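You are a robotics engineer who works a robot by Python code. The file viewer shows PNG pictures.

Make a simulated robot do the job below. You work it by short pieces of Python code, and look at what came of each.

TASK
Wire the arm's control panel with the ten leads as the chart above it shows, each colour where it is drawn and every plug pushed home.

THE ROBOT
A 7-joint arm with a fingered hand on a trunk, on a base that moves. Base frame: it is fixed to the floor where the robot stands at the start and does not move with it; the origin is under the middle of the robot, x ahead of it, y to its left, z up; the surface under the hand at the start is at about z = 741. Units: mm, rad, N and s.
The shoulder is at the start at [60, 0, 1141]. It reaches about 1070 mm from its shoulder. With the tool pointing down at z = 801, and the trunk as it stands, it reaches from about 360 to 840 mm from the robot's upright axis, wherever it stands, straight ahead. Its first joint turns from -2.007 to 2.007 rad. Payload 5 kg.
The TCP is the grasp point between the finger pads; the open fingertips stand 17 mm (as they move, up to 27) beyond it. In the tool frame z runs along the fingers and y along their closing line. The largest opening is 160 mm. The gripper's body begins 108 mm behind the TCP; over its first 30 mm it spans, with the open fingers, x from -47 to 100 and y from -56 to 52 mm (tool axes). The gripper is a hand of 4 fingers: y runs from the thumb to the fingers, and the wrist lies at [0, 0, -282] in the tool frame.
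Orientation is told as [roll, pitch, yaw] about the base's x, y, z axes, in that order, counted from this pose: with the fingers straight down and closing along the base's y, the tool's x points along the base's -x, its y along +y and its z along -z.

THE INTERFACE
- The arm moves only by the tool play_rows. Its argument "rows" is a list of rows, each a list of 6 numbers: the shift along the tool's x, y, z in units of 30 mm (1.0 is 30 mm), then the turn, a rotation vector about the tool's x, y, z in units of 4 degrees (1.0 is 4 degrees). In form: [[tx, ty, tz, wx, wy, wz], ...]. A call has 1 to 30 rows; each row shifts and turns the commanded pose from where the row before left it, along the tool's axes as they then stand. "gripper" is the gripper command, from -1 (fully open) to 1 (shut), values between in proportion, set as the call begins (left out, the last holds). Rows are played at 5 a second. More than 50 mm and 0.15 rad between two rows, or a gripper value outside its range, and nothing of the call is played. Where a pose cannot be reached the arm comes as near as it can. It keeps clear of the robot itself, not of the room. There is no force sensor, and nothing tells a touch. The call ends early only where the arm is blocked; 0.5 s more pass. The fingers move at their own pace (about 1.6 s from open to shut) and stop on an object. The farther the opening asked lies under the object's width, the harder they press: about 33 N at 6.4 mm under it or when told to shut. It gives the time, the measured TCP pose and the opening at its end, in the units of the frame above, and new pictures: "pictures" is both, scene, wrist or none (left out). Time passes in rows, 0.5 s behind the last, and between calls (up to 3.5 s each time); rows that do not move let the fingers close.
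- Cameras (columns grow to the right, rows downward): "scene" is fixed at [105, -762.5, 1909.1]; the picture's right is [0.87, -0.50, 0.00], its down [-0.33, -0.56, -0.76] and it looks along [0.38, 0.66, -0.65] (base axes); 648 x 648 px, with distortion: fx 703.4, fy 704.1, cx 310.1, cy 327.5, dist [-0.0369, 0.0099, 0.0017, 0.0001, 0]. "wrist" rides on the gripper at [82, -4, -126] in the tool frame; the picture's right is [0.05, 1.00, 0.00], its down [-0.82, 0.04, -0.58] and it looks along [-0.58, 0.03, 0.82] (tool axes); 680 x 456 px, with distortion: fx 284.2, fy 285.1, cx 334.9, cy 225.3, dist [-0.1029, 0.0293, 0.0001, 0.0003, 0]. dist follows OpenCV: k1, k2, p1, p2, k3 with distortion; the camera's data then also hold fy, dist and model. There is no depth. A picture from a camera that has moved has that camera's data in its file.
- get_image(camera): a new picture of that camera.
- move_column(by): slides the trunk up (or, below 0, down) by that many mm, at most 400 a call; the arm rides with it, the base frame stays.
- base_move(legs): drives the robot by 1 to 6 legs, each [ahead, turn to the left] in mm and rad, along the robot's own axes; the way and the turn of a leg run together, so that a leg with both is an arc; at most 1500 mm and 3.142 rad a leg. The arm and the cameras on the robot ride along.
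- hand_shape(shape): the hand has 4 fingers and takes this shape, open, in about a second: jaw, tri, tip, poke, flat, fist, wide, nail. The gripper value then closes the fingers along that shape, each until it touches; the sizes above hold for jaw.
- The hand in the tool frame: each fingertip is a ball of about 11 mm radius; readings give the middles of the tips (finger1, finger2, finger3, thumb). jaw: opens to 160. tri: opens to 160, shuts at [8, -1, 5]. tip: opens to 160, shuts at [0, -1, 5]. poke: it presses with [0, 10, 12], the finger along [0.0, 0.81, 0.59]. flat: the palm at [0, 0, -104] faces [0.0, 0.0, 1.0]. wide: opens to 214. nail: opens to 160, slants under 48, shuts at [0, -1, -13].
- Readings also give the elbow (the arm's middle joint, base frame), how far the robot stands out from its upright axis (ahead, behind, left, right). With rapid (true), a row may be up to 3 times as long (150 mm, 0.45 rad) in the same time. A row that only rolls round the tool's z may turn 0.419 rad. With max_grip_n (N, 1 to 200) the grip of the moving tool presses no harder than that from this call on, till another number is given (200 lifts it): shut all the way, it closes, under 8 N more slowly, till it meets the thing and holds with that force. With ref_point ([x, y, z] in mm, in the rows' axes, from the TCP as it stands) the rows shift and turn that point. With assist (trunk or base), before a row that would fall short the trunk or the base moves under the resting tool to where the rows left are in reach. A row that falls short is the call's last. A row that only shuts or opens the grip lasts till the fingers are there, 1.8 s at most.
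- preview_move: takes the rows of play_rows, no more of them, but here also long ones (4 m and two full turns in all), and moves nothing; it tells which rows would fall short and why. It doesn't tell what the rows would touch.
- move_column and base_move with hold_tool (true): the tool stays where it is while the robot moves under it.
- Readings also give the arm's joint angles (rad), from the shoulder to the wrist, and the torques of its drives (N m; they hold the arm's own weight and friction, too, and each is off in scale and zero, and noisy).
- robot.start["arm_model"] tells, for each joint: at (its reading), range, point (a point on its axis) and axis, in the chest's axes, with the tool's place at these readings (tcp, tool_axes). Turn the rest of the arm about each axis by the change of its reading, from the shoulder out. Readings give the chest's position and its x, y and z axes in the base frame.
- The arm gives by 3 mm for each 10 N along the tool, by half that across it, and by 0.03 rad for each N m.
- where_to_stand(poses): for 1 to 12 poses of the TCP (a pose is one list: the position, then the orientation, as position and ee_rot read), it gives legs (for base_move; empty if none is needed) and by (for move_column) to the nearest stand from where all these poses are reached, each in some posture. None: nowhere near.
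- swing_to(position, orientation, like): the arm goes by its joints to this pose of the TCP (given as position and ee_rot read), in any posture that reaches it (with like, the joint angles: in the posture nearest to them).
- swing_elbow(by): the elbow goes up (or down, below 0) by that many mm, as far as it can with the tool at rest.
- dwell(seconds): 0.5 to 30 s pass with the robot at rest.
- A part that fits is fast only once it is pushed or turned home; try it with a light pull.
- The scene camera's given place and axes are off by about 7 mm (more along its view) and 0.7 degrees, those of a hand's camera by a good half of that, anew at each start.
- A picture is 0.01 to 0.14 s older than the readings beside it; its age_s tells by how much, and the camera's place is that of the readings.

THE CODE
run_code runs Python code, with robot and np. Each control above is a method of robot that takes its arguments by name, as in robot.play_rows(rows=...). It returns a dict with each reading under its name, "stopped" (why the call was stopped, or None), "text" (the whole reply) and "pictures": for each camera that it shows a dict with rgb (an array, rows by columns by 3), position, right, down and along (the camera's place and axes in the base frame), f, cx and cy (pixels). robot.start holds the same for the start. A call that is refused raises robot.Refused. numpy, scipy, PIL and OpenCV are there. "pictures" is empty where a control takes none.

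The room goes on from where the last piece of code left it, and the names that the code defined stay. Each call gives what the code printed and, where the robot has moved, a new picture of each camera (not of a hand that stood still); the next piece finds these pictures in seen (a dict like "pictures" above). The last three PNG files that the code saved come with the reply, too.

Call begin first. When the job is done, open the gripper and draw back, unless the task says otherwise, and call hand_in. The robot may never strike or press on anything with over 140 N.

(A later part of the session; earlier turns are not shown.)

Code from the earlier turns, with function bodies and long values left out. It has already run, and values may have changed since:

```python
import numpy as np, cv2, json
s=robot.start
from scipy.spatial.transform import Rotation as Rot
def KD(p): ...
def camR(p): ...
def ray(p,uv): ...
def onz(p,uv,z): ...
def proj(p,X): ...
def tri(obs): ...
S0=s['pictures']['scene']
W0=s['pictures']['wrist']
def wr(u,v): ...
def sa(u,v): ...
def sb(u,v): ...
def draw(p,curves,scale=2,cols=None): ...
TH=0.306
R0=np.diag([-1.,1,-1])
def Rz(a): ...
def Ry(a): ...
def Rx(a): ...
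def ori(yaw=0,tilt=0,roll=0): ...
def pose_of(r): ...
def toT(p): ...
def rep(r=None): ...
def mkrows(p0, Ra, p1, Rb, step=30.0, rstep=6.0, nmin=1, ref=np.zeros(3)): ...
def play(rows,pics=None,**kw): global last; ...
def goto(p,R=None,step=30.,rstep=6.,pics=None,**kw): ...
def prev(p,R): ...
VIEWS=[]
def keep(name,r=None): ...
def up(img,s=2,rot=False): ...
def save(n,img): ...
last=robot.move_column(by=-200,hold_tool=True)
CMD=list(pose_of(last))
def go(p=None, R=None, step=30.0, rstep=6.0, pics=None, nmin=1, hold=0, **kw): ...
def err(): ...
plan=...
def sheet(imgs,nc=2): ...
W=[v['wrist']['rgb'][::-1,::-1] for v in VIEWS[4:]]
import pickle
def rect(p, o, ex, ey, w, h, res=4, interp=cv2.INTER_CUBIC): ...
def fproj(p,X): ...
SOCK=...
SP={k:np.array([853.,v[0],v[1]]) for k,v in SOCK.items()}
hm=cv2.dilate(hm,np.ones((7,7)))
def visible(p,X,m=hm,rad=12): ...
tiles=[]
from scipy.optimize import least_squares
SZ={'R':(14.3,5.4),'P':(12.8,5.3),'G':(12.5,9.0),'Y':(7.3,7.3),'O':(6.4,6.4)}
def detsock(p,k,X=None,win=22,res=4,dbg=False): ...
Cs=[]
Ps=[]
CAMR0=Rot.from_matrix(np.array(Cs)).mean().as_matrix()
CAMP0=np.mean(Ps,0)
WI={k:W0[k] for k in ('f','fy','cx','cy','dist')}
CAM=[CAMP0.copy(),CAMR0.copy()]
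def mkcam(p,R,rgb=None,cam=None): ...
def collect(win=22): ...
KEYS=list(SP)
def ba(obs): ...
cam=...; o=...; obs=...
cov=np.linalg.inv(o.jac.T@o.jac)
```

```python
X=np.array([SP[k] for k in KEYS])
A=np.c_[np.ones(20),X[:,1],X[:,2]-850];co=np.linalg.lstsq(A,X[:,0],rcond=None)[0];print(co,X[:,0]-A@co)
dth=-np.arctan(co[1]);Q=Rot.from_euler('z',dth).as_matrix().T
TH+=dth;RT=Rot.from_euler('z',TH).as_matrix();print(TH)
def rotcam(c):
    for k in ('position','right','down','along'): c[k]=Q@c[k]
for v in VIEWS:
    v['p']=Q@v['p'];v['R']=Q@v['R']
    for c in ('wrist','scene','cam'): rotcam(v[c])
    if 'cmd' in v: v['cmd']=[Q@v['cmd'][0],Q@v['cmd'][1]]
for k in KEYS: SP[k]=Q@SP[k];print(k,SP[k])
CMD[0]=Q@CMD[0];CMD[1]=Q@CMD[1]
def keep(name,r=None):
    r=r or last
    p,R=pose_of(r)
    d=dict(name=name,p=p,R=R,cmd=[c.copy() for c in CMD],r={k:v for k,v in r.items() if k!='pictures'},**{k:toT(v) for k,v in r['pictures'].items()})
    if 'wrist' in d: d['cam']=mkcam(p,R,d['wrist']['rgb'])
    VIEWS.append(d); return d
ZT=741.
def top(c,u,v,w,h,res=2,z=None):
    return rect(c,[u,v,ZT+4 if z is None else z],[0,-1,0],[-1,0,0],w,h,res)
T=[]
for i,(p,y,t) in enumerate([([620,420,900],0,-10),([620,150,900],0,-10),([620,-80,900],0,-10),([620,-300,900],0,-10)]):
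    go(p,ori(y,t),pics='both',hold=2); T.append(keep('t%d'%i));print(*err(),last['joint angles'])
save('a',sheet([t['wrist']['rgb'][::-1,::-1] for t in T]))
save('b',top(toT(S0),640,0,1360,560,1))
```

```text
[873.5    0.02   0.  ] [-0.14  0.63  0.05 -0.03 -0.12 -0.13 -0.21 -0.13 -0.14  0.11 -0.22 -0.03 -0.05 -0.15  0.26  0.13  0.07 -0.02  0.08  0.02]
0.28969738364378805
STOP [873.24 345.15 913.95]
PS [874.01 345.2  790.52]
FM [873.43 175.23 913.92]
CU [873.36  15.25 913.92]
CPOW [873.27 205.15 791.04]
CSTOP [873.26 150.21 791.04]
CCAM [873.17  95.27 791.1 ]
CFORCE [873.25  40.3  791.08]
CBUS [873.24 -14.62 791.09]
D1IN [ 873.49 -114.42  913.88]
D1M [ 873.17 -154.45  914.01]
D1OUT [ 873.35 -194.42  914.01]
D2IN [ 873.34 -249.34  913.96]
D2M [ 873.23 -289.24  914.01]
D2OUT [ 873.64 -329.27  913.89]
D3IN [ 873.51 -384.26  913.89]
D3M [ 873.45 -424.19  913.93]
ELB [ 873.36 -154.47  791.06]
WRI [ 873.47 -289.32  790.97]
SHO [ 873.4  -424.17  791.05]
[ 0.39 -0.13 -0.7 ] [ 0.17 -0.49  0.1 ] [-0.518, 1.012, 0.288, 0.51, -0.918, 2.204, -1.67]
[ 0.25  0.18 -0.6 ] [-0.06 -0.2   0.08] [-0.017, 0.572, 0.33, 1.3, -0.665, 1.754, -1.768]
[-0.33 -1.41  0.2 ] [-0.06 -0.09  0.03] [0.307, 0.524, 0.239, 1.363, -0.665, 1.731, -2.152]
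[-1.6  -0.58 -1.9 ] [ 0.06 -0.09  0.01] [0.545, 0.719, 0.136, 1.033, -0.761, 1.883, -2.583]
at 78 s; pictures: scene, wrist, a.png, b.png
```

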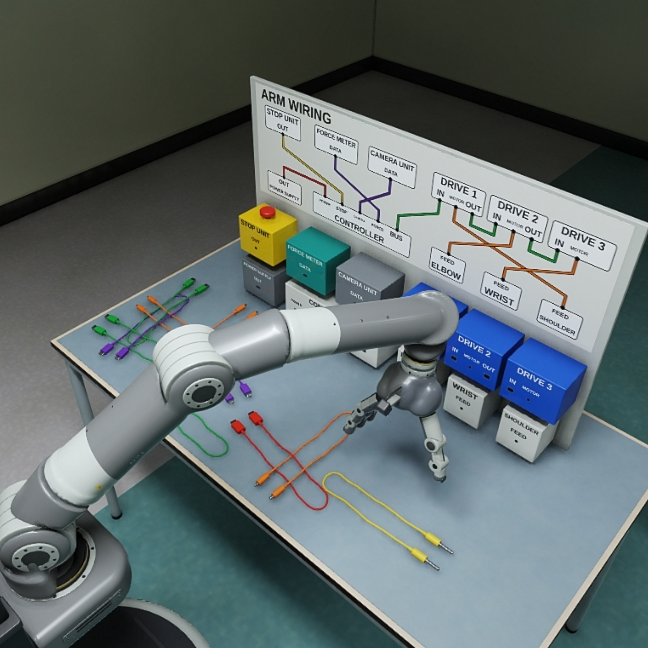

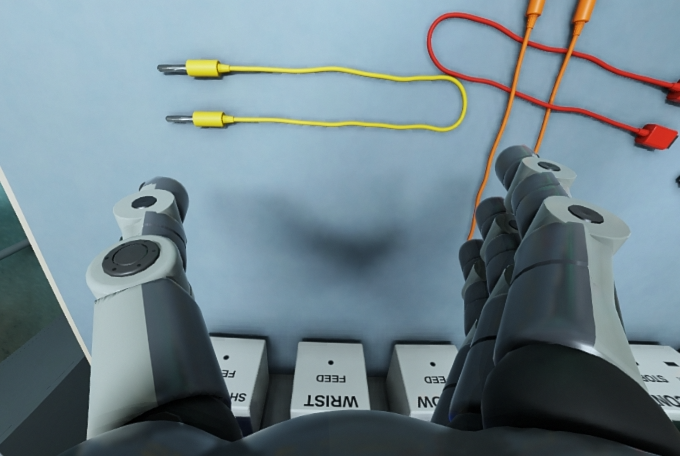

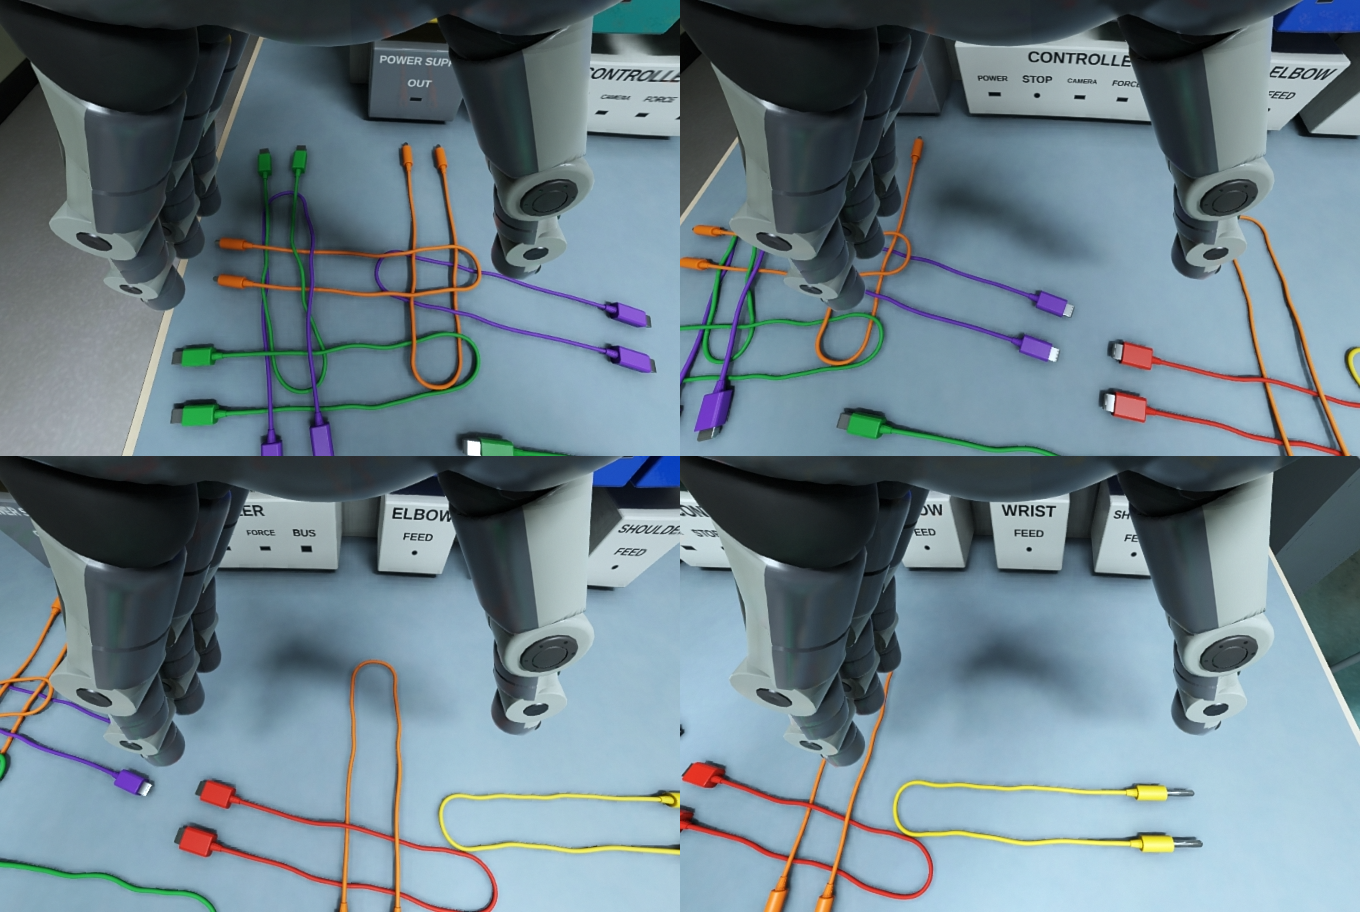

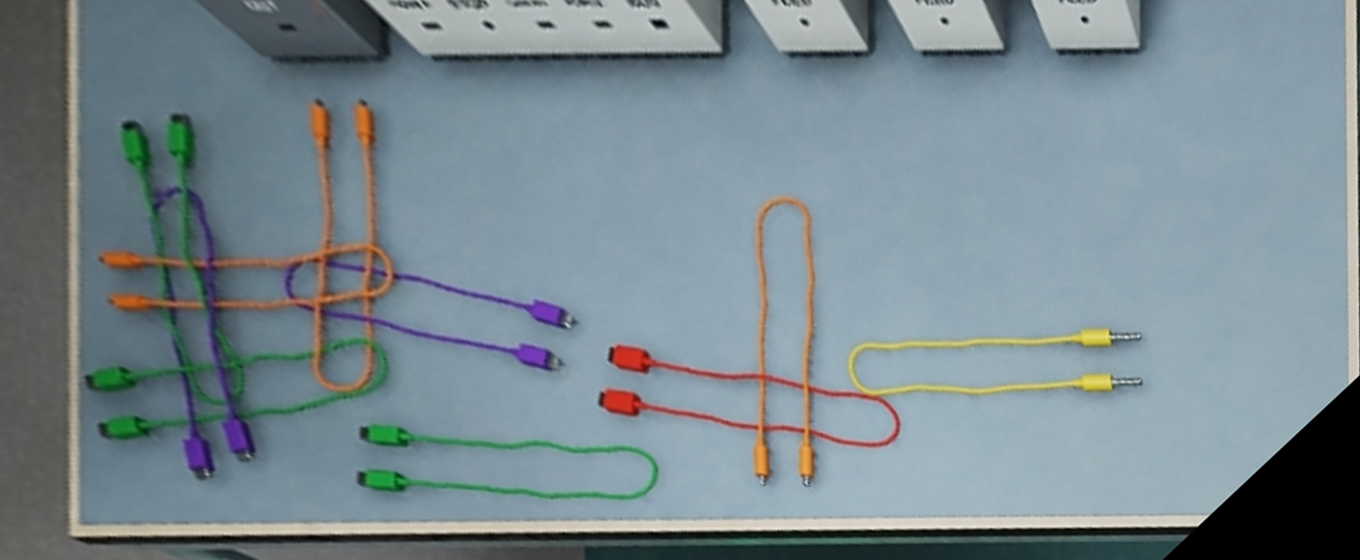

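```python
C={}
go([620,-300,880],ori(0,0))
for nm,(u,v) in [('Y',(560,-425)),('O',(460,-103)),('R',(540,55)),('P',(585,135)),('G',(462,297))]:
    go([u+55,v,785],ori(0,0),pics='both',hold=2); C[nm]=keep('c'+nm); C[nm]['c']=(u,v); print(*err(),last['joint angles'])
    go([u+55,v,800])
ims=[top(C[k]['cam'],*C[k]['c'],110,100,6,z=ZT+6) for k in C]
save('a',sheet(ims[:4]));save('b',ims[4])
```

```text
[-2.13 -0.92 -1.7 ] [ 0.11 -0.06 -0.38] [0.756, 0.855, 0.168, 1.08, -0.546, 1.438, -2.564]
[-0.46  0.44  0.4 ] [-0.   -0.17 -0.33] [0.494, 0.297, 0.295, 2.018, -0.377, 0.981, -1.948]
[-0.6  -0.63  1.  ] [ 0.17 -0.11 -0.04] [0.192, 0.459, 0.349, 1.784, -0.482, 1.086, -1.614]
[ 1.37 -0.41  0.5 ] [ 0.17 -0.11 -0.04] [0.037, 0.593, 0.349, 1.571, -0.552, 1.189, -1.51]
[-0.16 -0.49  0.8 ] [ 0.23 -0.52  0.08] [-0.234, 0.483, 0.415, 1.765, -0.532, 1.096, -1.11]
at 92 s; pictures: scene, wrist, a.png, b.png
```

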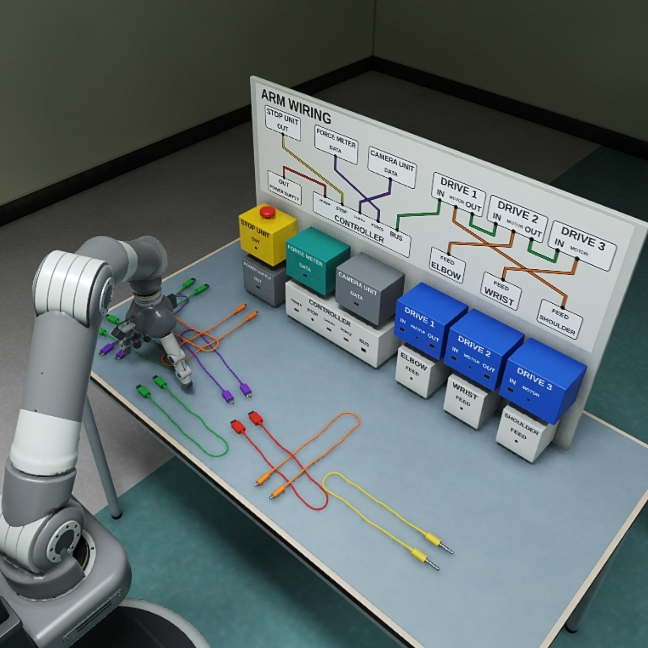

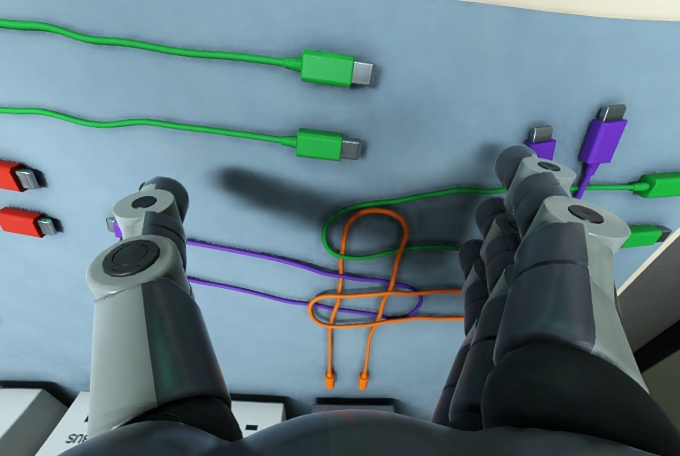

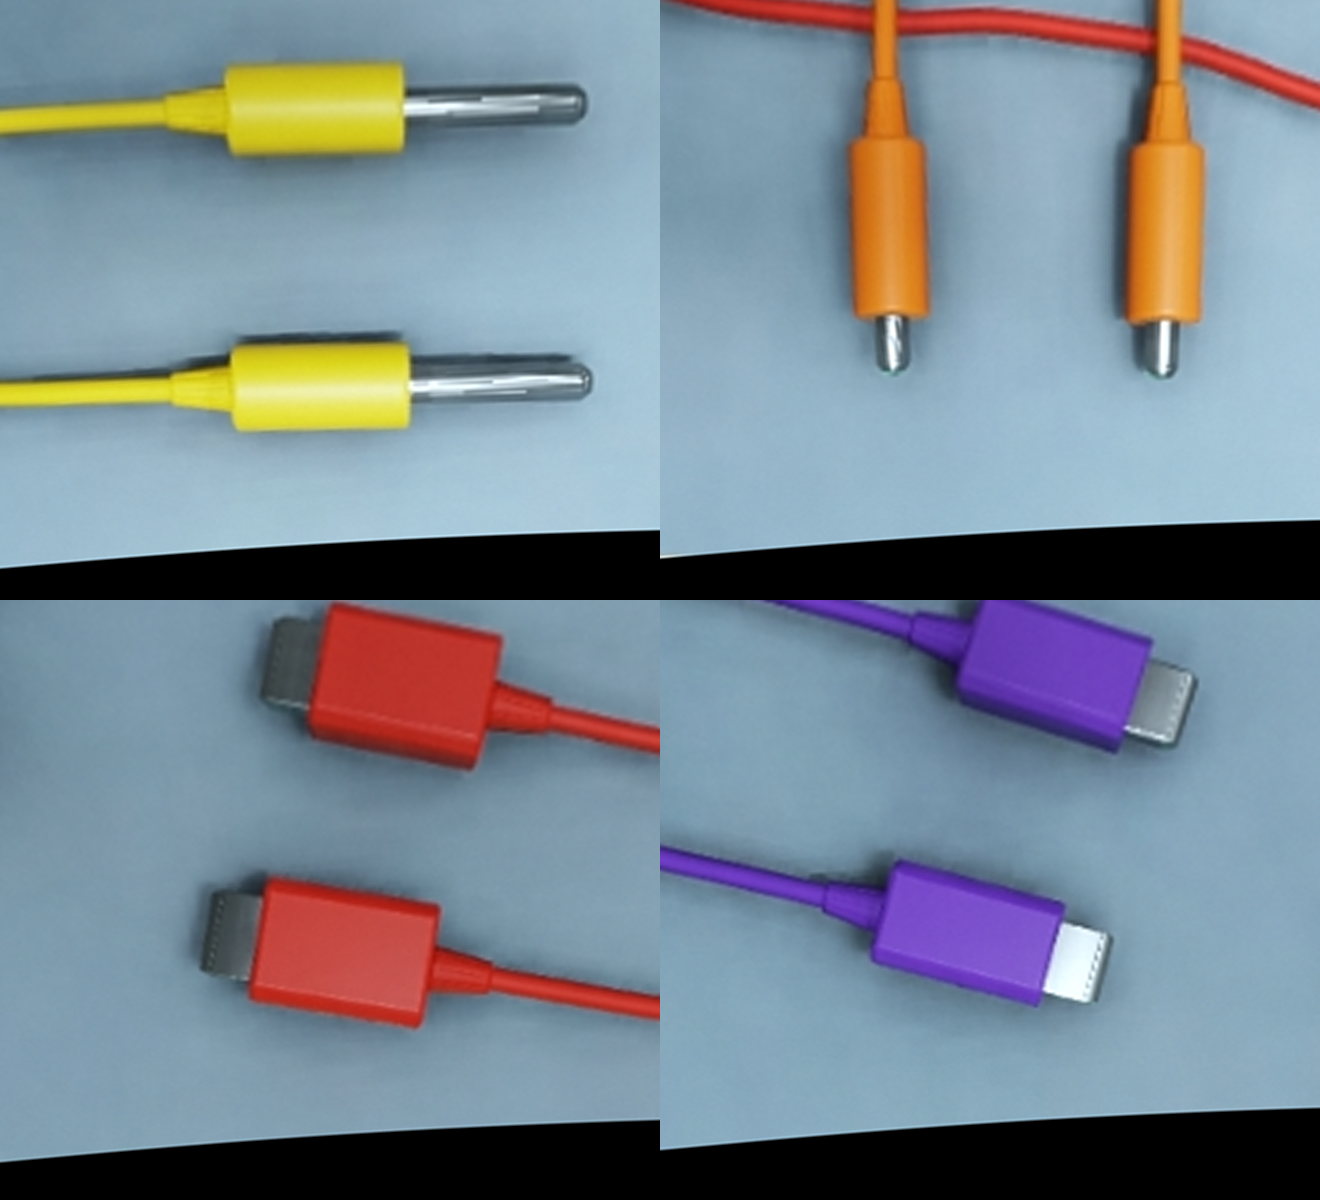

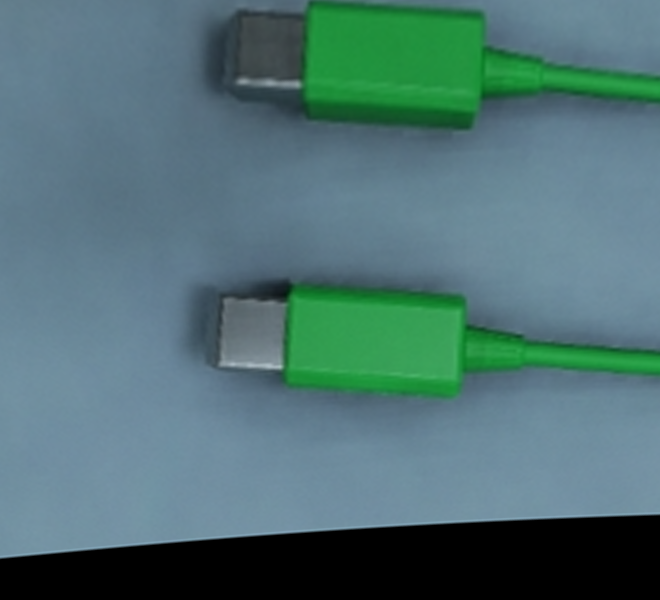

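```python
def ori2(yaw,tilt,spin): return ori(yaw,tilt)@Rz(spin)
def prevs(seq):
    p,R=CMD;rows=[]
    for p1,R1 in seq:
        rows+=mkrows(p,R,np.array(p1,float),R1,150,25);p,R=np.array(p1,float),R1
    print(len(rows),robot.preview_move(rows=rows[:30])['text'])
go([560,200,920],ori(0,20))
seq=[([700,100,930],ori2(-35,25,0)),([700,60,930],ori2(35,25,0)),([700,60,930],ori2(0,50,45)),([700,60,930],ori2(0,55,90)),([700,60,950],ori2(0,60,135)),([700,60,960],ori2(0,70,180))]
prevs(seq)
print(last['text'])
```

```text
15 every row is in reach
fingertips at the last pose, as now bent (base frame): [[694.0, 173.0, 987.0], [684.0, 170.0, 959.0], [674.0, 168.0, 931.0], [630.0, 346.0, 960.0]]
clock: 93.9
position: [478.0, 349.1, 921.7]
ee_rot: [0.005, -0.35, 0.286]
opening: 158.8
shape: jaw
fingertips: [[30.1, 90.2, 5.6], [-0.7, 90.7, 6.3], [-30.3, 90.3, 5.6], [0.0, -92.9, 4.3]]
joint angles: [-0.093, 0.101, 0.372, 1.927, -0.513, 0.955, -1.203]
joint torques: [-1.96, -11.54, 1.27, -10.87, -0.41, -0.5, 0.02]
elbow: [122.8, 58.8, 1320.0]
joints allow a turn about the tool's z of: [4.189, -1.745]
trunk travel left (down, up): [-550.0, 440.0]
robot x, y, heading: [-2.9, 1.6, 0.302]
stands out: [607.0, 302.0, 345.0, 345.0]
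chest position: [-0.5, -0.4, 940.8]
chest axes: [[0.9552, 0.2961, -0.0003], [-0.2961, 0.9552, -0.0002], [0.0002, 0.0003, 1.0]]
at 94 s; pictures: scene, wrist
```

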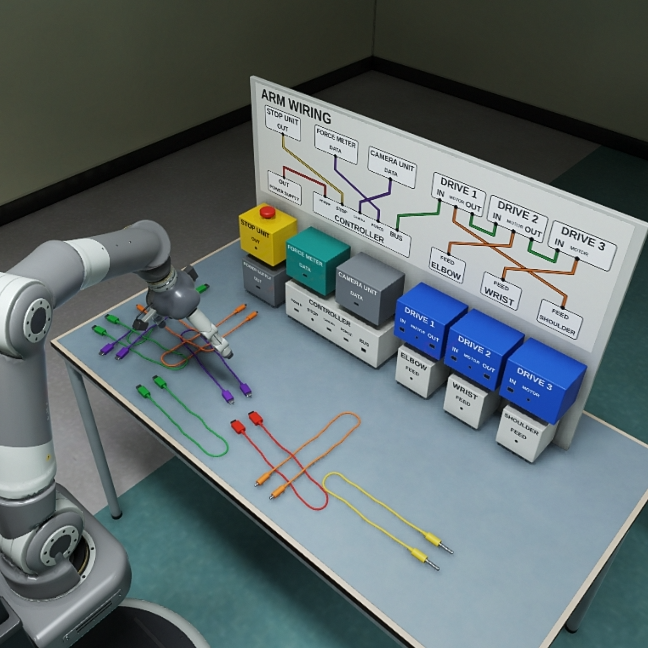

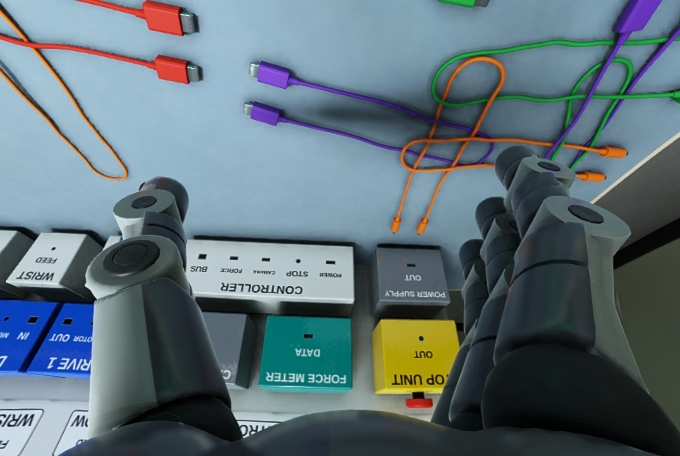

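```python
seq=[([700,100,930],ori2(-35,25,0)),([700,60,930],ori2(35,25,0)),([700,60,930],ori2(0,45,45)),([700,60,930],ori2(0,50,90)),([700,60,950],ori2(0,50,135)),([740,60,950],ori2(0,55,180)),([740,-100,950],ori2(0,55,180)),([720,-100,950],ori2(20,45,100)),([720,-100,950],ori2(0,40,45)),([700,0,930],ori2(0,35,-40)),([650,0,930],ori2(0,30,0))]
n0=len(VIEWS)
for i,(p,R) in enumerate(seq):
    go(p,R,pics='both',hold=2);keep('k%d'%i);print(*err(),last['joint angles'],last['chest position'][2])
    if last['stopped']: break
save('a',sheet([v['wrist']['rgb'] for v in VIEWS[n0:n0+6]]))
ALL=VIEWS
VIEWS=[v for v in ALL if v['name'][0]!='c' or v['name']=='c']
for it in range(2):
    obs=collect(9 if it==0 else 6)
    o,(cam,X,d,cams)=ba(obs)
    r=o.fun[:2*len(obs)]*0.15
    print(len(obs),'rms',r.std(),np.abs(r).max(),'cam',o.x[:6],'pose sd',d.std(0))
    for k,x in zip(KEYS,X): SP[k]=x
    for v,c in zip(VIEWS,cams): v['cam']=c
CAM[:]=cam
cov=np.linalg.inv(o.jac.T@o.jac);print(np.sqrt(np.diag(cov))[:12]);print(CAM[0])
for k in KEYS: print(k,SP[k])
```

```text
[-0.77 -0.6   1.3 ] [ 0.29 -0.04 -0.21] [-0.145, 0.394, 0.185, 1.529, -0.819, 1.182, -0.738] 940.9
[-1.85 -0.98  1.  ] [ 0.06 -0.36  0.07] [0.524, 0.38, 0.63, 1.63, -0.241, 0.956, -2.405] 941.8
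[-1.32 -1.66  0.9 ] [ 0.01 -0.45 -0.09] [-0.176, 0.145, -0.061, 2.025, -0.49, 0.232, -0.321] 941.8
[-1.28 -1.88  0.9 ] [ 0.11  0.04 -0.17] [-0.651, 0.155, -0.565, 2.091, -0.469, 0.068, 0.569] 941.8
[-0.34 -1.53  1.  ] [ 0.22 -0.24  0.08] [-0.775, 0.136, -0.696, 2.068, -0.157, 0.112, 1.016] 941.8
[-1.16 -1.    0.8 ] [0.2  0.05 0.39] [-0.576, 0.215, -0.511, 2.016, 0.316, -0.019, 1.4] 941.8
[ 0.22 -2.32  2.4 ] [0.13 0.05 0.41] [0.963, 0.291, 0.827, 1.988, -0.023, 0.01, 1.33] 941.8
[-0.98 -1.32  1.2 ] [ 0.09 -0.4  -0.05] [1.386, 0.763, 1.47, 1.819, -0.88, 0.616, -0.077] 941.8
[-1.24 -2.18  0.4 ] [ 0.07 -0.3  -0.01] [1.271, 0.595, 1.391, 1.833, -1.154, 0.705, -0.428] 941.7
[-0.44 -1.71  1.5 ] [ 0.02 -0.24 -0.31] [1.107, 0.623, 1.452, 1.878, -1.353, 0.901, -1.684] 942.3
[-0.73 -1.01  1.3 ] [ 0.15  0.03 -0.36] [1.225, 0.539, 1.532, 1.941, -1.175, 0.937, -1.101] 941.6
231 rms 0.03061924792088779 0.1320864955088723 cam [-2.89 -0.44 -0.6  -0.7   1.39 -1.49] pose sd [0.5  0.5  0.56 0.15 0.14 0.15]
230 rms 0.030454149182084937 0.1337614539046399 cam [-2.89 -0.44 -0.61 -0.69  1.39 -1.49] pose sd [0.5  0.5  0.56 0.15 0.14 0.15]
[0.34 0.31 0.75 0.2  0.16 0.17 1.38 0.53 0.8  0.91 0.46 0.83]
[  80.24   -4.82 -125.63]
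STOP [873.47 345.51 912.46]
PS [874.3  345.6  789.04]
FM [873.79 175.66 912.43]
CU [873.92  15.72 912.41]
CPOW [873.71 205.59 789.5 ]
CSTOP [873.76 150.63 789.45]
CCAM [873.76  95.68 789.48]
CFORCE [873.85  40.7  789.46]
CBUS [873.87 -14.25 789.45]
D1IN [ 874.05 -114.17  912.4 ]
D1M [ 873.98 -154.18  912.45]
D1OUT [ 874.11 -194.18  912.45]
D2IN [ 874.15 -249.15  912.41]
D2M [ 874.11 -289.1   912.44]
D2OUT [ 874.25 -329.14  912.38]
D3IN [ 874.16 -384.14  912.38]
D3M [ 874.1  -424.06  912.42]
ELB [ 874.05 -154.18  789.41]
WRI [ 874.18 -289.15  789.33]
SHO [ 874.08 -424.07  789.45]
at 122 s; pictures: scene, wrist, a.png
```

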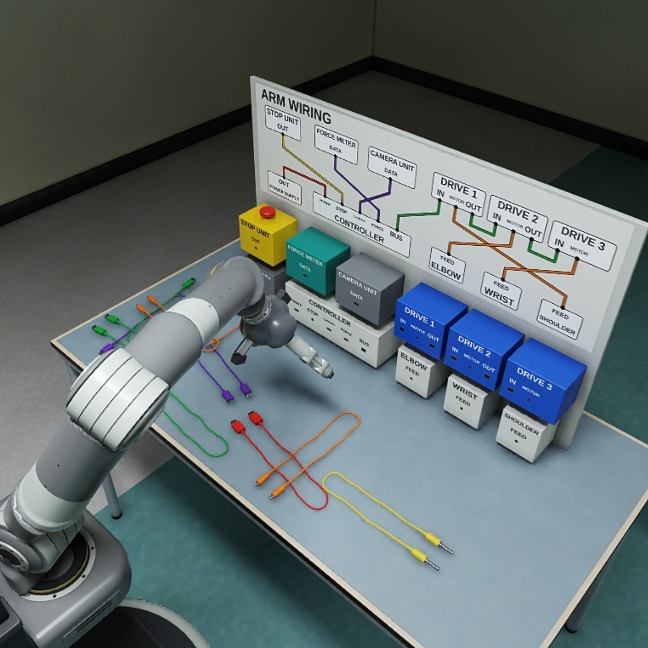

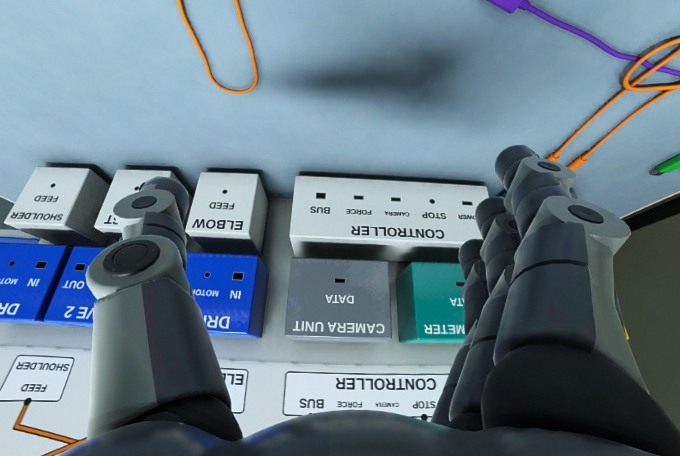

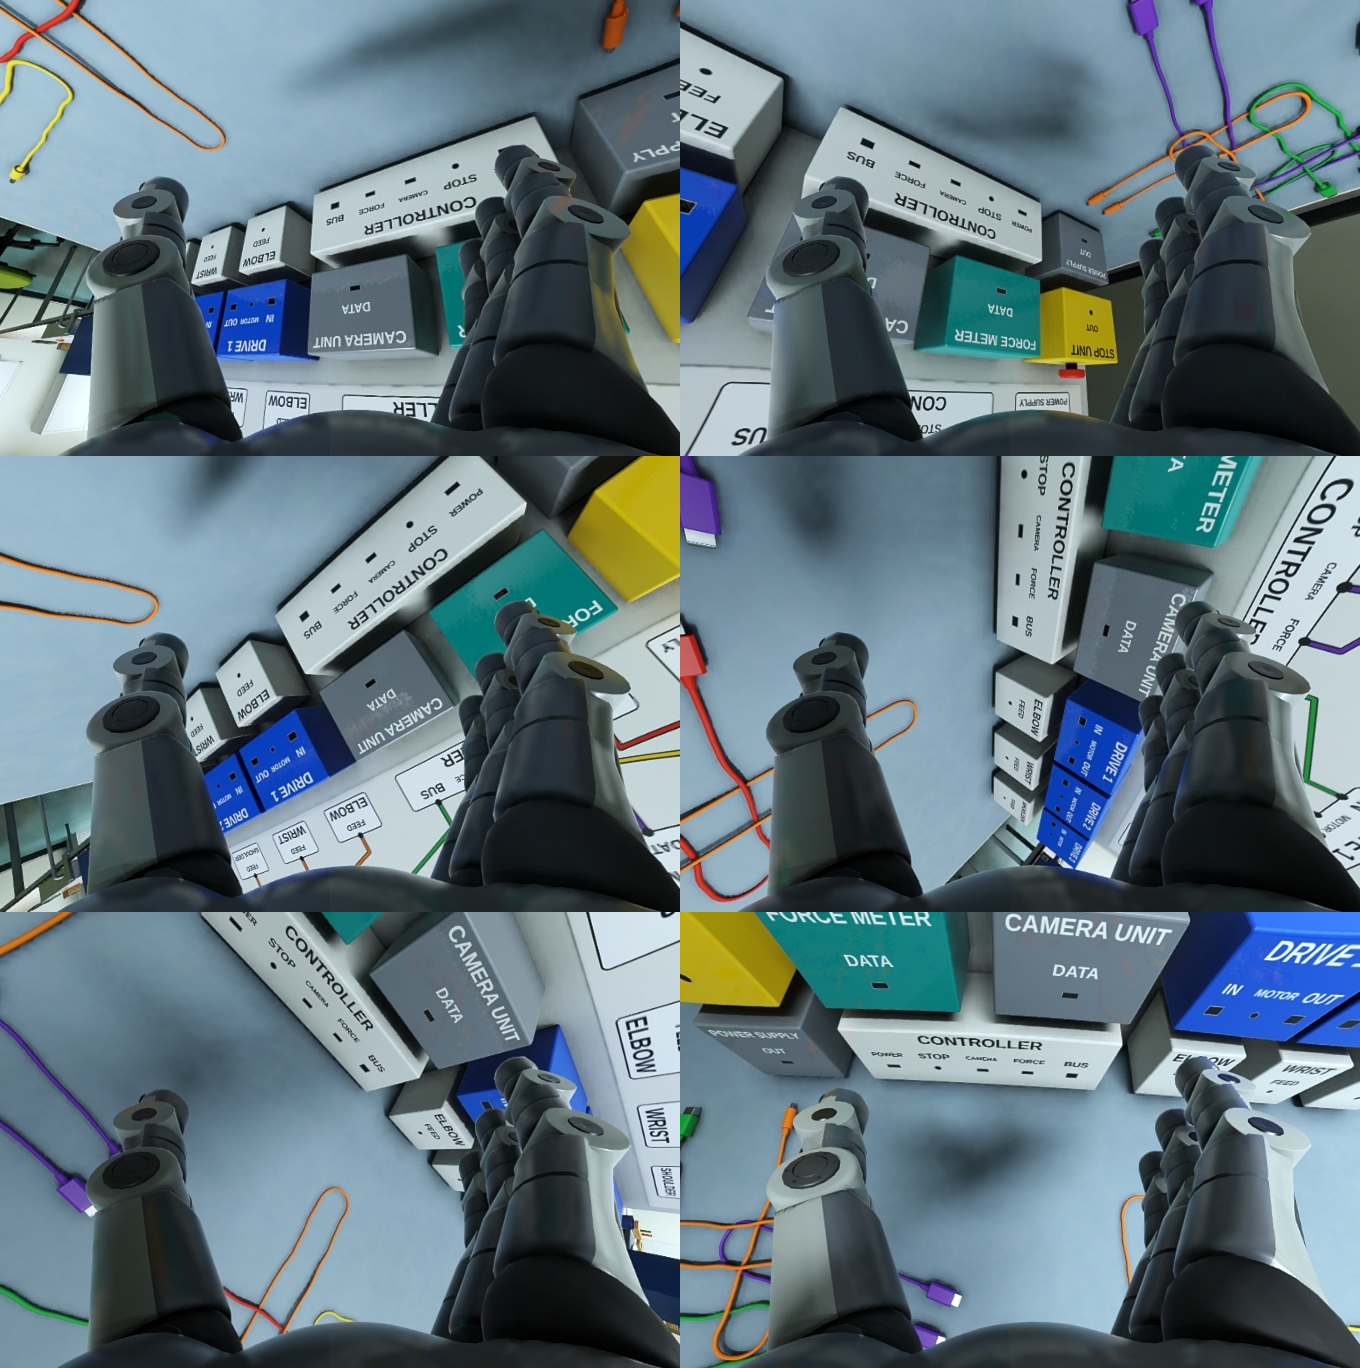

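```python
CAL=VIEWS; VIEWS=ALL
X=np.array([SP[k] for k in KEYS]);m=np.array([k!='PS' for k in KEYS])
co=np.polyfit(X[m,1],X[m,0],1)
for k in KEYS:
    SP[k][0]=np.polyval(co,SP[k][1]); SP[k][2]=912.42 if SP[k][2]>850 else 789.43
for v in VIEWS:
    if not any(v is c for c in CAL): v['cam']=mkcam(v['p'],v['R'],v['wrist']['rgb'])
AM=s['arm_model'];Q0=np.array(AM['at']);QR=np.array(AM['range']);AP=np.array(AM['point']);AX=np.array(AM['axis']);AX/=np.linalg.norm(AX,axis=1,keepdims=True)
def chest(r=None):
    r=r or last
    return RT.T@np.array(r['chest position']), RT.T@np.array(r['chest axes']).T
def rod(a,t):
    K=np.array([[0,-a[2],a[1]],[a[2],0,-a[0]],[-a[1],a[0],0]]);return np.eye(3)+np.sin(t)*K+(1-np.cos(t))*K@K
def fk(q,ch=None):
    t,R=ch or chest();pts=[];axs=[]
    for i in range(7):
        pts.append(t+R@AP[i]);axs.append(R@AX[i])
        Ri=rod(AX[i],q[i]-Q0[i]);t=t+R@(AP[i]-Ri@AP[i]);R=R@Ri
    p=t+R@np.array(AM['tcp']);Rt=R@np.array(AM['tool_axes']).T
    pts=np.array(pts);axs=np.array(axs)
    J=np.vstack([np.cross(axs,p-pts).T,axs.T])
    return p,Rt,pts,J
def ik(p,R,q0,ch=None,wq3=1.0):
    ch=ch or chest()
    def f(q):
        pp,RR,pts,J=fk(q,ch)
        return np.r_[pp-p,300*Rot.from_matrix(RR@R.T).as_rotvec(),wq3*q[2]]
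    o=least_squares(f,np.clip(q0,QR[:,0]+.03,QR[:,1]-.03),bounds=(QR[:,0]+.02,QR[:,1]-.02))
    return o.x,np.linalg.norm(o.fun[:6])
def iks(p,R,ch=None):
    out=[];a=-np.arctan2(p[1],p[0])
    for q5,q6 in [(-.3,1),(2.5,-1),(-2.5,-1),(1.5,1),(-2,1),(.3,-1)]:
        for q7 in (-2,0,2):
            q,e=ik(np.array(p,float),R,[a,.5,0,1.5,q5,q6,q7],ch)
            if e<0.5 and not any(np.abs(q-o).max()<.2 for o in out): out.append(q)
    return out
def tobase(p,R): return [float(x) for x in RT@np.array(p,float)],[float(x) for x in Rot.from_matrix(RT@R@R0.T).as_euler('xyz')]
def swing(p,R,like=None):
    global last
    a,b=tobase(p,R)
    kw={} if like is None else dict(like=[float(x) for x in like])
    last=robot.swing_to(position=a,orientation=b,**kw)
    CMD[0]=np.array(p,float);CMD[1]=R.copy()
    if last['stopped']: print('STOPPED',last['stopped']);CMD[0],CMD[1]=pose_of(last)
    return last
print(fk(last['joint angles'])[0],pose_of(last)[0])
for dz in (0,-150):
    ch=chest();ch=(ch[0]+[0,0,dz],ch[1])
    print('dz',dz)
    for nm,p,y in [('SHO',[850,-424,795],0),('ELB',[850,-154,795],0),('CBUS',[850,-14,795],0),('PS',[850,345,795],0),('D1',[850,-114,918],0),('Ypick',[560,-415,755],-90),('Opick',[460,-100,755],180),('Rpick',[540,50,755],80),('Gpick',[460,300,755],90),('Gpick2',[520,560,755],100),('fw',[650,0,755],0)]:
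        print(nm,iks(p,ori(y,40),ch))
```

```text
[650.43  -0.25 930.91] [649.27  -1.01 931.3 ]
dz 0
SHO [array([ 0.62,  1.06,  0.  ,  0.83,  0.36,  0.86, -2.74]), array([ 0.94,  1.2 ,  0.88,  0.83,  2.84, -0.85,  1.32]), array([ 0.62,  1.06, -0.  ,  0.83, -2.34, -0.86,  0.85])]
ELB [array([ 0.26,  0.72,  0.  ,  1.47,  0.45,  0.36, -2.38]), array([ 0.57,  0.77,  0.46,  1.47,  2.84, -0.34,  1.66]), array([ 0.26,  0.72, -0.  ,  1.47, -2.51, -0.36,  0.94])]
CBUS [array([ 0.04,  0.67,  0.  ,  1.55,  0.01,  0.25, -1.73]), array([ 0.17,  0.68,  0.19,  1.55,  2.84, -0.27,  1.91]), array([-0.01,  0.68, -0.07,  1.55, -2.84, -0.26,  1.41])]
PS [array([-0.5 ,  0.9 , -0.  ,  1.13, -0.8 ,  0.66, -0.79]), array([-0.5 ,  0.9 ,  0.  ,  1.13,  2.69, -0.66,  2.69]), array([-0.79,  0.97, -0.55,  1.13, -2.84, -0.6 ,  2.23])]
D1 [array([ 0.2 ,  0.57,  0.  ,  1.4 ,  0.1 ,  0.58, -2.09]), array([ 0.6 ,  0.64,  0.62,  1.4 ,  2.84, -0.61,  1.84]), array([ 0.2 ,  0.57, -0.  ,  1.4 , -2.74, -0.58,  1.35])]
Ypick [array([ 0.45,  0.62, -0.  ,  1.78, -1.29,  0.84,  0.17]), array([ 0.45,  0.62,  0.  ,  1.78,  2.29, -0.84, -2.53]), array([-0.26,  0.9 , -0.99,  1.78, -2.84, -0.53,  2.77])]
Opick [array([ 0.18,  0.69, -0.  ,  1.64, -0.68,  1.81,  0.88]), array([ 0.18,  0.69, -0.  ,  1.64, -2.69, -1.81, -1.13])]
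Rpick [array([ 1.3 ,  1.08,  1.34,  2.07, -0.73,  0.86, -2.98]), array([ 0.29,  0.46,  0.  ,  2.07, -1.93, -1.1 , -0.49]), array([ 0.29,  0.46, -0.  ,  2.07,  0.61,  1.1 ,  2.05]), array([ 1.3 ,  1.09,  1.35,  2.07,  2.84, -0.87,  0.63])]
Gpick [array([ 0.7 ,  0.74,  1.15,  2.22, -0.1 ,  0.4 , -2.98]), array([-0.27,  0.38,  0.  ,  2.22, -1.72, -0.84, -0.5 ]), array([-0.27,  0.38, -0.  ,  2.22,  0.98,  0.84,  2.2 ]), array([ 0.76,  0.87,  1.26,  2.22,  2.84, -0.43,  0.74])]
Gpick2 [array([-0.16,  0.9 ,  0.75,  1.51, -0.04,  0.65, -2.98]), array([-0.65,  0.76,  0.  ,  1.51, -1.94, -0.89,  0.02]), array([-0.65,  0.76, -0.  ,  1.51,  0.73,  0.89,  2.7 ]), array([ 0.01,  1.09,  1.08,  1.51,  2.84, -0.7 ,  0.92])]
fw [array([ 0.01,  0.36,  0.  ,  2.25,  0.03, -0.19, -1.51]), array([-0.11,  0.37, -0.14,  2.25,  2.84,  0.2 ,  1.79]), array([ 0.21,  0.37,  0.22,  2.25, -2.84,  0.2 ,  1.13])]
dz -150
SHO [array([ 0.62,  1.02,  0.  ,  0.52,  0.1 ,  1.22, -2.63]), array([ 0.86,  1.15,  1.06,  0.52,  2.84, -1.25,  1.47]), array([ 0.62,  1.02, -0.  ,  0.52, -2.36, -1.22,  1.18])]
ELB [array([ 0.26,  0.57,  0.  ,  1.32,  0.11,  0.68, -2.18]), array([ 0.72,  0.67,  0.74,  1.32,  2.84, -0.72,  1.81]), array([ 0.26,  0.57, -0.  ,  1.32, -2.68, -0.68,  1.31])]
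CBUS [array([ 0.04,  0.52,  0.  ,  1.4 , -0.12,  0.61, -1.77]), array([ 0.38,  0.56,  0.5 ,  1.4 ,  2.84, -0.65,  2.02]), array([-0.04,  0.52, -0.11,  1.4 , -2.84, -0.61,  1.6 ])]
PS [array([-0.5 ,  0.8 , -0.  ,  0.93, -0.7 ,  0.97, -1.11]), array([-0.44,  0.8 ,  0.13,  0.93,  2.84, -1.  ,  2.6 ]), array([-0.73,  0.84, -0.49,  0.93, -2.84, -0.93,  2.31])]
D1 [array([ 0.2 ,  0.51,  0.  ,  1.09, -0.1 ,  0.99, -2.09]), array([ 0.7 ,  0.65,  0.92,  1.09,  2.84, -1.07,  1.99]), array([ 0.2 ,  0.51, -0.  ,  1.09, -2.72, -0.99,  1.58])]
Ypick [array([ 0.45,  0.41, -0.  ,  1.68, -1.12,  1.06, -0.24]), array([ 0.45,  0.41,  0.  ,  1.68,  2.6 , -1.06, -2.81]), array([-0.35,  0.71, -1.16,  1.68, -2.84, -0.83,  2.77])]
Opick [array([ 0.18,  0.5 , -0.  ,  1.54, -0.92,  2.25,  0.6 ]), array([ 0.18,  0.5 , -0.  ,  1.54, -2.45, -2.25, -0.92])]
Rpick [array([ 1.4 ,  0.96,  1.64,  1.96, -0.68,  1.17, -2.98]), array([ 0.29,  0.21,  0.  ,  1.96, -1.98, -1.4 , -0.09]), array([ 0.29,  0.21, -0.  ,  1.96,  0.36,  1.4 ,  2.26]), array([ 1.36,  1.22,  1.79,  1.96,  2.84, -1.33,  1.11])]
Gpick [array([ 0.99,  0.54,  1.53,  2.11, -0.07,  0.78, -2.98]), array([-0.27,  0.1 ,  0.  ,  2.11, -1.97, -1.08,  0.03]), array([-0.28,  0.1 , -0.  ,  2.11,  0.59,  1.08,  2.58]), array([ 0.96,  0.91,  1.72,  2.11,  2.84, -0.87,  1.16])]
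Gpick2 [array([-0.19,  0.69,  0.72,  1.41, -0.03,  0.94, -2.98]), array([-0.65,  0.58, -0.  ,  1.41,  0.47,  1.11,  2.92]), array([ 0.07,  1.01,  1.35,  1.41,  2.84, -1.03,  1.18]), array([-0.65,  0.58, -0.  ,  1.41, -2.07, -1.11,  0.38])]
fw [array([ 0.01,  0.08, -0.  ,  2.13, -0.06,  0.27, -1.65]), array([-0.94,  1.7 , -2.13,  2.13,  1.25,  2.2 ,  2.98]), array([ 0.82,  0.12,  0.85,  2.13,  2.84, -0.28,  1.97]), array([-0.52,  0.09, -0.56,  2.13, -2.84, -0.27,  1.43])]
at 122 s; pictures: none, as the robot has not moved
```

```python
from scipy.ndimage import map_coordinates
DIM={'O':[29.,12,12,.8],'Y':[28.,14,14,.8],'R':[28.,20,10,1.5],'P':[28.,16,9,1.5],'G':[28.,16,13,1.5]}
TIP={'O':(9.5,5.5,5.5),'Y':(30.,6.35,6.35),'R':(9.,13.9,4.45),'P':(10.,12,4.5),'G':(13.,11.7,8)}
CW={'O':[1,0,-1],'Y':[.5,.5,-1],'R':[1,-.5,-.5],'G':[-.5,1,-.5],'P':[.5,-1,.5]}
def bodypts(t,dim=None):
    L,W,H,r=dim if dim is not None else DIM[t]
    P=[]
    if t in 'OY':
        a=np.linspace(0,2*np.pi,48,endpoint=False)
        for x,rr in [(0,W/2-r),(-.3*r,W/2-.3*r),(-r,W/2),(-L+r,W/2),(-L+.3*r,W/2-.3*r),(-L,W/2-r)]:
            P.append(np.c_[0*a+x,rr*np.cos(a),rr*np.sin(a)])
    else:
        a=np.linspace(0,np.pi/2,5)
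        for x,e in [(0,.4),(-.4,0),(-L+.4,0),(-L,.4)]:
            for sy in (1,-1):
                for sz in (1,-1): P.append(np.c_[0*a+x,sy*(W/2-r+(r-e)*np.cos(a)),sz*(H/2-r+(r-e)*np.sin(a))])
    return np.vstack(P)
def tippts(t):
    l,w,h=TIP[t]
    if t in 'OY':
        a=np.linspace(0,2*np.pi,24,endpoint=False)
        return np.vstack([np.c_[0*a+x,rr*np.cos(a),rr*np.sin(a)] for x,rr in [(0,w/2),(l-w/2,w/2),(l-w*.15,w*.35),(l,.3)]])
    return np.array([[x,y*w/2,z*h/2] for x in (0,l) for y in (1,-1) for z in (1,-1)])
def prot(a): return Rz(a[0])@Ry(-a[1])@Rx(a[2])   # yaw, pitch(up +), roll
def pang(R):
    e=Rot.from_matrix(R).as_euler('xyz',degrees=True);return np.array([e[2],-e[1],e[0]])
def hull(q): return q[cv2.convexHull(q.astype(np.float32),returnPoints=False)[:,0]]
def contour(q,sp=1.0):
    h=hull(q);c=h.mean(0);E=np.roll(h,-1,0)-h;l=np.linalg.norm(E,axis=1);cum=np.r_[0,np.cumsum(l)]
    ss=np.arange(0,cum[-1],sp);i=np.searchsorted(cum,ss,side='right')-1
    P=h[i]+E[i]*((ss-cum[i])/np.maximum(l[i],1e-9))[:,None]
    N=np.c_[E[i,1],-E[i,0]]/np.maximum(l[i],1e-9)[:,None];N*=np.sign(((P-c)*N).sum(1))[:,None]
    return P,N
def score(c,t):
    key='_s'+t
    if key not in c: c[key]=c['rgb'].astype(np.float32)@np.array(CW[t],np.float32)
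    return c[key]
def edges(c,t,q,rng,mask=None):
    P,N=contour(q);S=score(c,t)
    ds=np.arange(-rng-2,rng+2.01,.25)
    XY=(P[:,None,:]+N[:,None,:]*ds[None,:,None]).astype(np.float32)
    F=cv2.remap(S,XY[...,0],XY[...,1],cv2.INTER_LINEAR,borderMode=cv2.BORDER_REPLICATE)
    out=[];k=8
    for j in range(len(P)):
        x,y=P[j]
        if not(3<x<S.shape[1]-4 and 3<y<S.shape[0]-4): continue
        if mask is not None and mask[int(round(y)),int(round(x))]: continue
        f=F[j];D=f[:-2*k]-f[2*k:]
        ok=(f[:-2*k]>22)&(f[2*k:]<np.maximum(0.3*f[:-2*k],12))
        if not ok.any(): continue
        G=f[k-2:-k-2]-f[k+2:len(f)-k+2]
        i=np.argmax(np.where(ok,G*np.exp(-.5*(ds[k:-k]/(rng+.5))**2),-1))+k
        a=f[i-7:i-4].mean();b=f[i+5:i+8].mean()
        if a-b<20: continue
        w=np.clip((f[i-6:i+7]-b)/(a-b),0,1)
        d=ds[i-6]-.125+w.sum()*.25
        out.append(np.r_[P[j]+N[j]*d,N[j],d])
    return np.array(out).reshape(-1,5)
def fitplug(t,cams,p0,R0_,sp=(5,5,5),sa=(10,5,5),fitdim=False,rngs=(5,3,2,1.5,1.5),masks=None,sig=.25,start=None,Rp=None):
    # priors about p0,R0_ ; sp along the axes Rp (default frame axes); sa yaw,pitch,roll about plug axes
    d0=np.array(DIM[t],float);x=np.zeros(10) if start is None else start.copy()
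    Rp=np.eye(3) if Rp is None else Rp
    sd=np.r_[sp,sa,[2,2,2,.5] if fitdim else [1e-3]*4]
    def mod(x):
        R=R0_@prot(x[3:6]);p=p0+Rp@x[:3]
        return p,R,d0+x[6:]
    for rng in rngs:
        p,R,d=mod(x);B=p+bodypts(t,d)@R.T
        Es=[edges(c,t,fproj(c,B),rng,None if masks is None else masks[i]) for i,c in enumerate(cams)]
        def f(y):
            p,R,d=mod(y*sd);B=p+bodypts(t,d)@R.T
            r=np.concatenate([(fproj(c,B)@E[:,2:4].T).max(0)-(E[:,:2]*E[:,2:4]).sum(1) for c,E in zip(cams,Es)])
            s_=sig*max(1,rng/1.5)
            return np.r_[np.sign(r)*np.sqrt(np.log1p((r/(1.5*s_))**2))*1.5/2,y]
        o=least_squares(f,x/sd,diff_step=None,max_nfev=30);x=o.x*sd
    p,R,d=mod(x);B=p+bodypts(t,d)@R.T
    r=np.concatenate([(fproj(c,B)@E[:,2:4].T).max(0)-(E[:,:2]*E[:,2:4]).sum(1) for c,E in zip(cams,Es)])
    cov=np.linalg.inv(o.jac.T@o.jac)
    return dict(t=t,p=p,R=R,dim=d,x=x,n=len(r),mad=float(np.median(np.abs(r))) if len(r) else 9,inl=int((np.abs(r)<.6).sum()),sd=np.sqrt(np.diag(cov))*sd,E=Es)
def show(c,F,sc=8,half=(55,45),E=None,extra=(),rot=True,ctr=None):
    t=F['t'];B=fproj(c,F['p']+bodypts(t,F.get('dim'))@F['R'].T);Tp=fproj(c,F['p']+tippts(t)@F['R'].T)
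    cc=np.round(np.vstack([B,Tp]).mean(0) if ctr is None else ctr);o=cc-np.array(half)
    M=np.array([[sc,0,-(o[0]-.5)*sc-.5],[0,sc,-(o[1]-.5)*sc-.5]],float)
    im=cv2.warpAffine(np.ascontiguousarray(c['rgb']),M,(2*half[0]*sc,2*half[1]*sc),flags=cv2.INTER_CUBIC)
    tr=lambda q:np.round((q@M[:,:2].T+M[:,2])*16).astype(np.int32)
    cv2.polylines(im,[tr(hull(B))],True,(255,255,255),1,cv2.LINE_AA,4);cv2.polylines(im,[tr(hull(Tp))],True,(0,255,255),1,cv2.LINE_AA,4)
    for e in extra: cv2.polylines(im,[tr(fproj(c,e))],True,(255,0,255),1,cv2.LINE_AA,4)
    if E is not None:
        for q in tr(E[:,:2]): cv2.circle(im,tuple(int(a) for a in q),20,(0,0,0),-1,cv2.LINE_AA,4)
    return np.ascontiguousarray(im[::-1,::-1]) if rot else im
def pf(F): print(F['t'],'p',F['p'],'ang',pang(F['R']),'dim',F['dim'],'n',F['n'],F['inl'],'mad %.2f'%F['mad'],'sd',F['sd'][:6])
def vis2(c,X,m=hm,rad=22):
    P=X+np.array([[a,b,0] for a in(-rad,0,rad) for b in (-rad,0,rad)])
    if ((P-c['position'])@c['along']).min()<40: return False
    q=np.round(fproj(c,P)).astype(int)
    Xc=(P-c['position'])@camR(c)
    if (np.abs(Xc[:,:2]/Xc[:,2:])>1.4).any(): return False
    if (q<3).any() or (q[:,0]>676).any() or (q[:,1]>452).any(): return False
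    return not m[q[:,1],q[:,0]].any()
guess={'Y':([537,-438],-88),'O':([457,-85.5],182),'R':([533,67],82),'P':([573,126],-104),'G':([455,303.5],88)}
ims=[]
for t,(xy,y) in guess.items():
    F=fitplug(t,[C[t]['cam']],np.r_[xy,ZT+DIM[t][2]/2],prot([y,0,0]),sp=(8,8,.01),sa=(10,.01,.01),rngs=(8,5,3,2,1.5));pf(F)
    cams=[v['cam'] for v in VIEWS if vis2(v['cam'],F['p']-14*F['R'][:,0]) and np.linalg.norm(v['cam']['position']-F['p'])<330]
    F=fitplug(t,cams,F['p'],F['R'],sp=(3,3,5),sa=(3,3,.01),fitdim=True,rngs=(4,3,2,2));pf(F);print(len(cams),F['sd'][6:])
    ims.append(np.hstack([show(c,F,4,E=E) for c,E in (list(zip(cams,F['E']))*3)[:3]]))
save('a',np.vstack(ims))
```

```text
Y p [ 544.07 -437.69  748.  ] ang [-90.64  -0.     0.  ] dim [28.  14.  14.   0.8] n 89 84 mad 0.14 sd [0.39 0.05 0.01 0.82 0.01 0.01]
Y p [ 545.42 -437.94  747.6 ] ang [-88.77   1.82  -0.  ] dim [28.78 13.78 14.    0.94] n 242 230 mad 0.14 sd [0.14 0.12 0.45 0.56 1.39 0.01]
2 [0.22 0.27 2.   0.35]
O p [457.11 -87.01 747.  ] ang [-176.81    0.     -0.  ] dim [29.  12.  12.   0.8] n 139 113 mad 0.32 sd [0.09 0.05 0.01 0.15 0.01 0.01]
O p [457.36 -86.51 745.84] ang [-178.79   -3.53   -0.  ] dim [27.69 12.08 12.    0.5 ] n 135 132 mad 0.13 sd [0.67 0.57 4.38 0.78 2.5  0.01]
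1 [0.78 0.45 2.   0.43]
R p [531.86  66.72 746.  ] ang [84.74 -0.   -0.  ] dim [28.  20.  10.   1.5] n 177 90 mad 0.59 sd [0.06 0.05 0.01 0.17 0.01 0.01]
R p [530.16  65.91 753.32] ang [91.01  2.08 -0.  ] dim [27.41 18.17  6.25  1.77] n 267 96 mad 1.03 sd [0.18 0.12 0.71 0.69 2.   0.01]
2 [0.23 0.33 1.03 0.48]
P p [573.43 126.41 745.5 ] ang [-114.07    0.      0.  ] dim [28.  16.   9.   1.5] n 123 42 mad 1.03 sd [0.09 0.08 0.01 0.26 0.01 0.01]
P p [574.19 125.35 756.96] ang [-105.13    0.72    0.  ] dim [26.54 15.35  9.23  1.41] n 245 198 mad 0.24 sd [0.21 0.12 2.05 0.54 1.31 0.01]
2 [0.36 0.3  1.84 0.49]
G p [454.78 303.76 747.5 ] ang [88.01 -0.   -0.  ] dim [28.  16.  13.   1.5] n 164 126 mad 0.35 sd [0.05 0.05 0.01 0.14 0.01 0.01]
G p [454.4  303.68 747.64] ang [89.2  -1.48  0.  ] dim [28.23 15.25 13.57  1.51] n 161 101 mad 0.42 sd [0.52 0.42 4.38 0.57 2.14 0.01]
1 [0.79 0.52 1.86 0.49]
at 122 s; pictures: a.png
```

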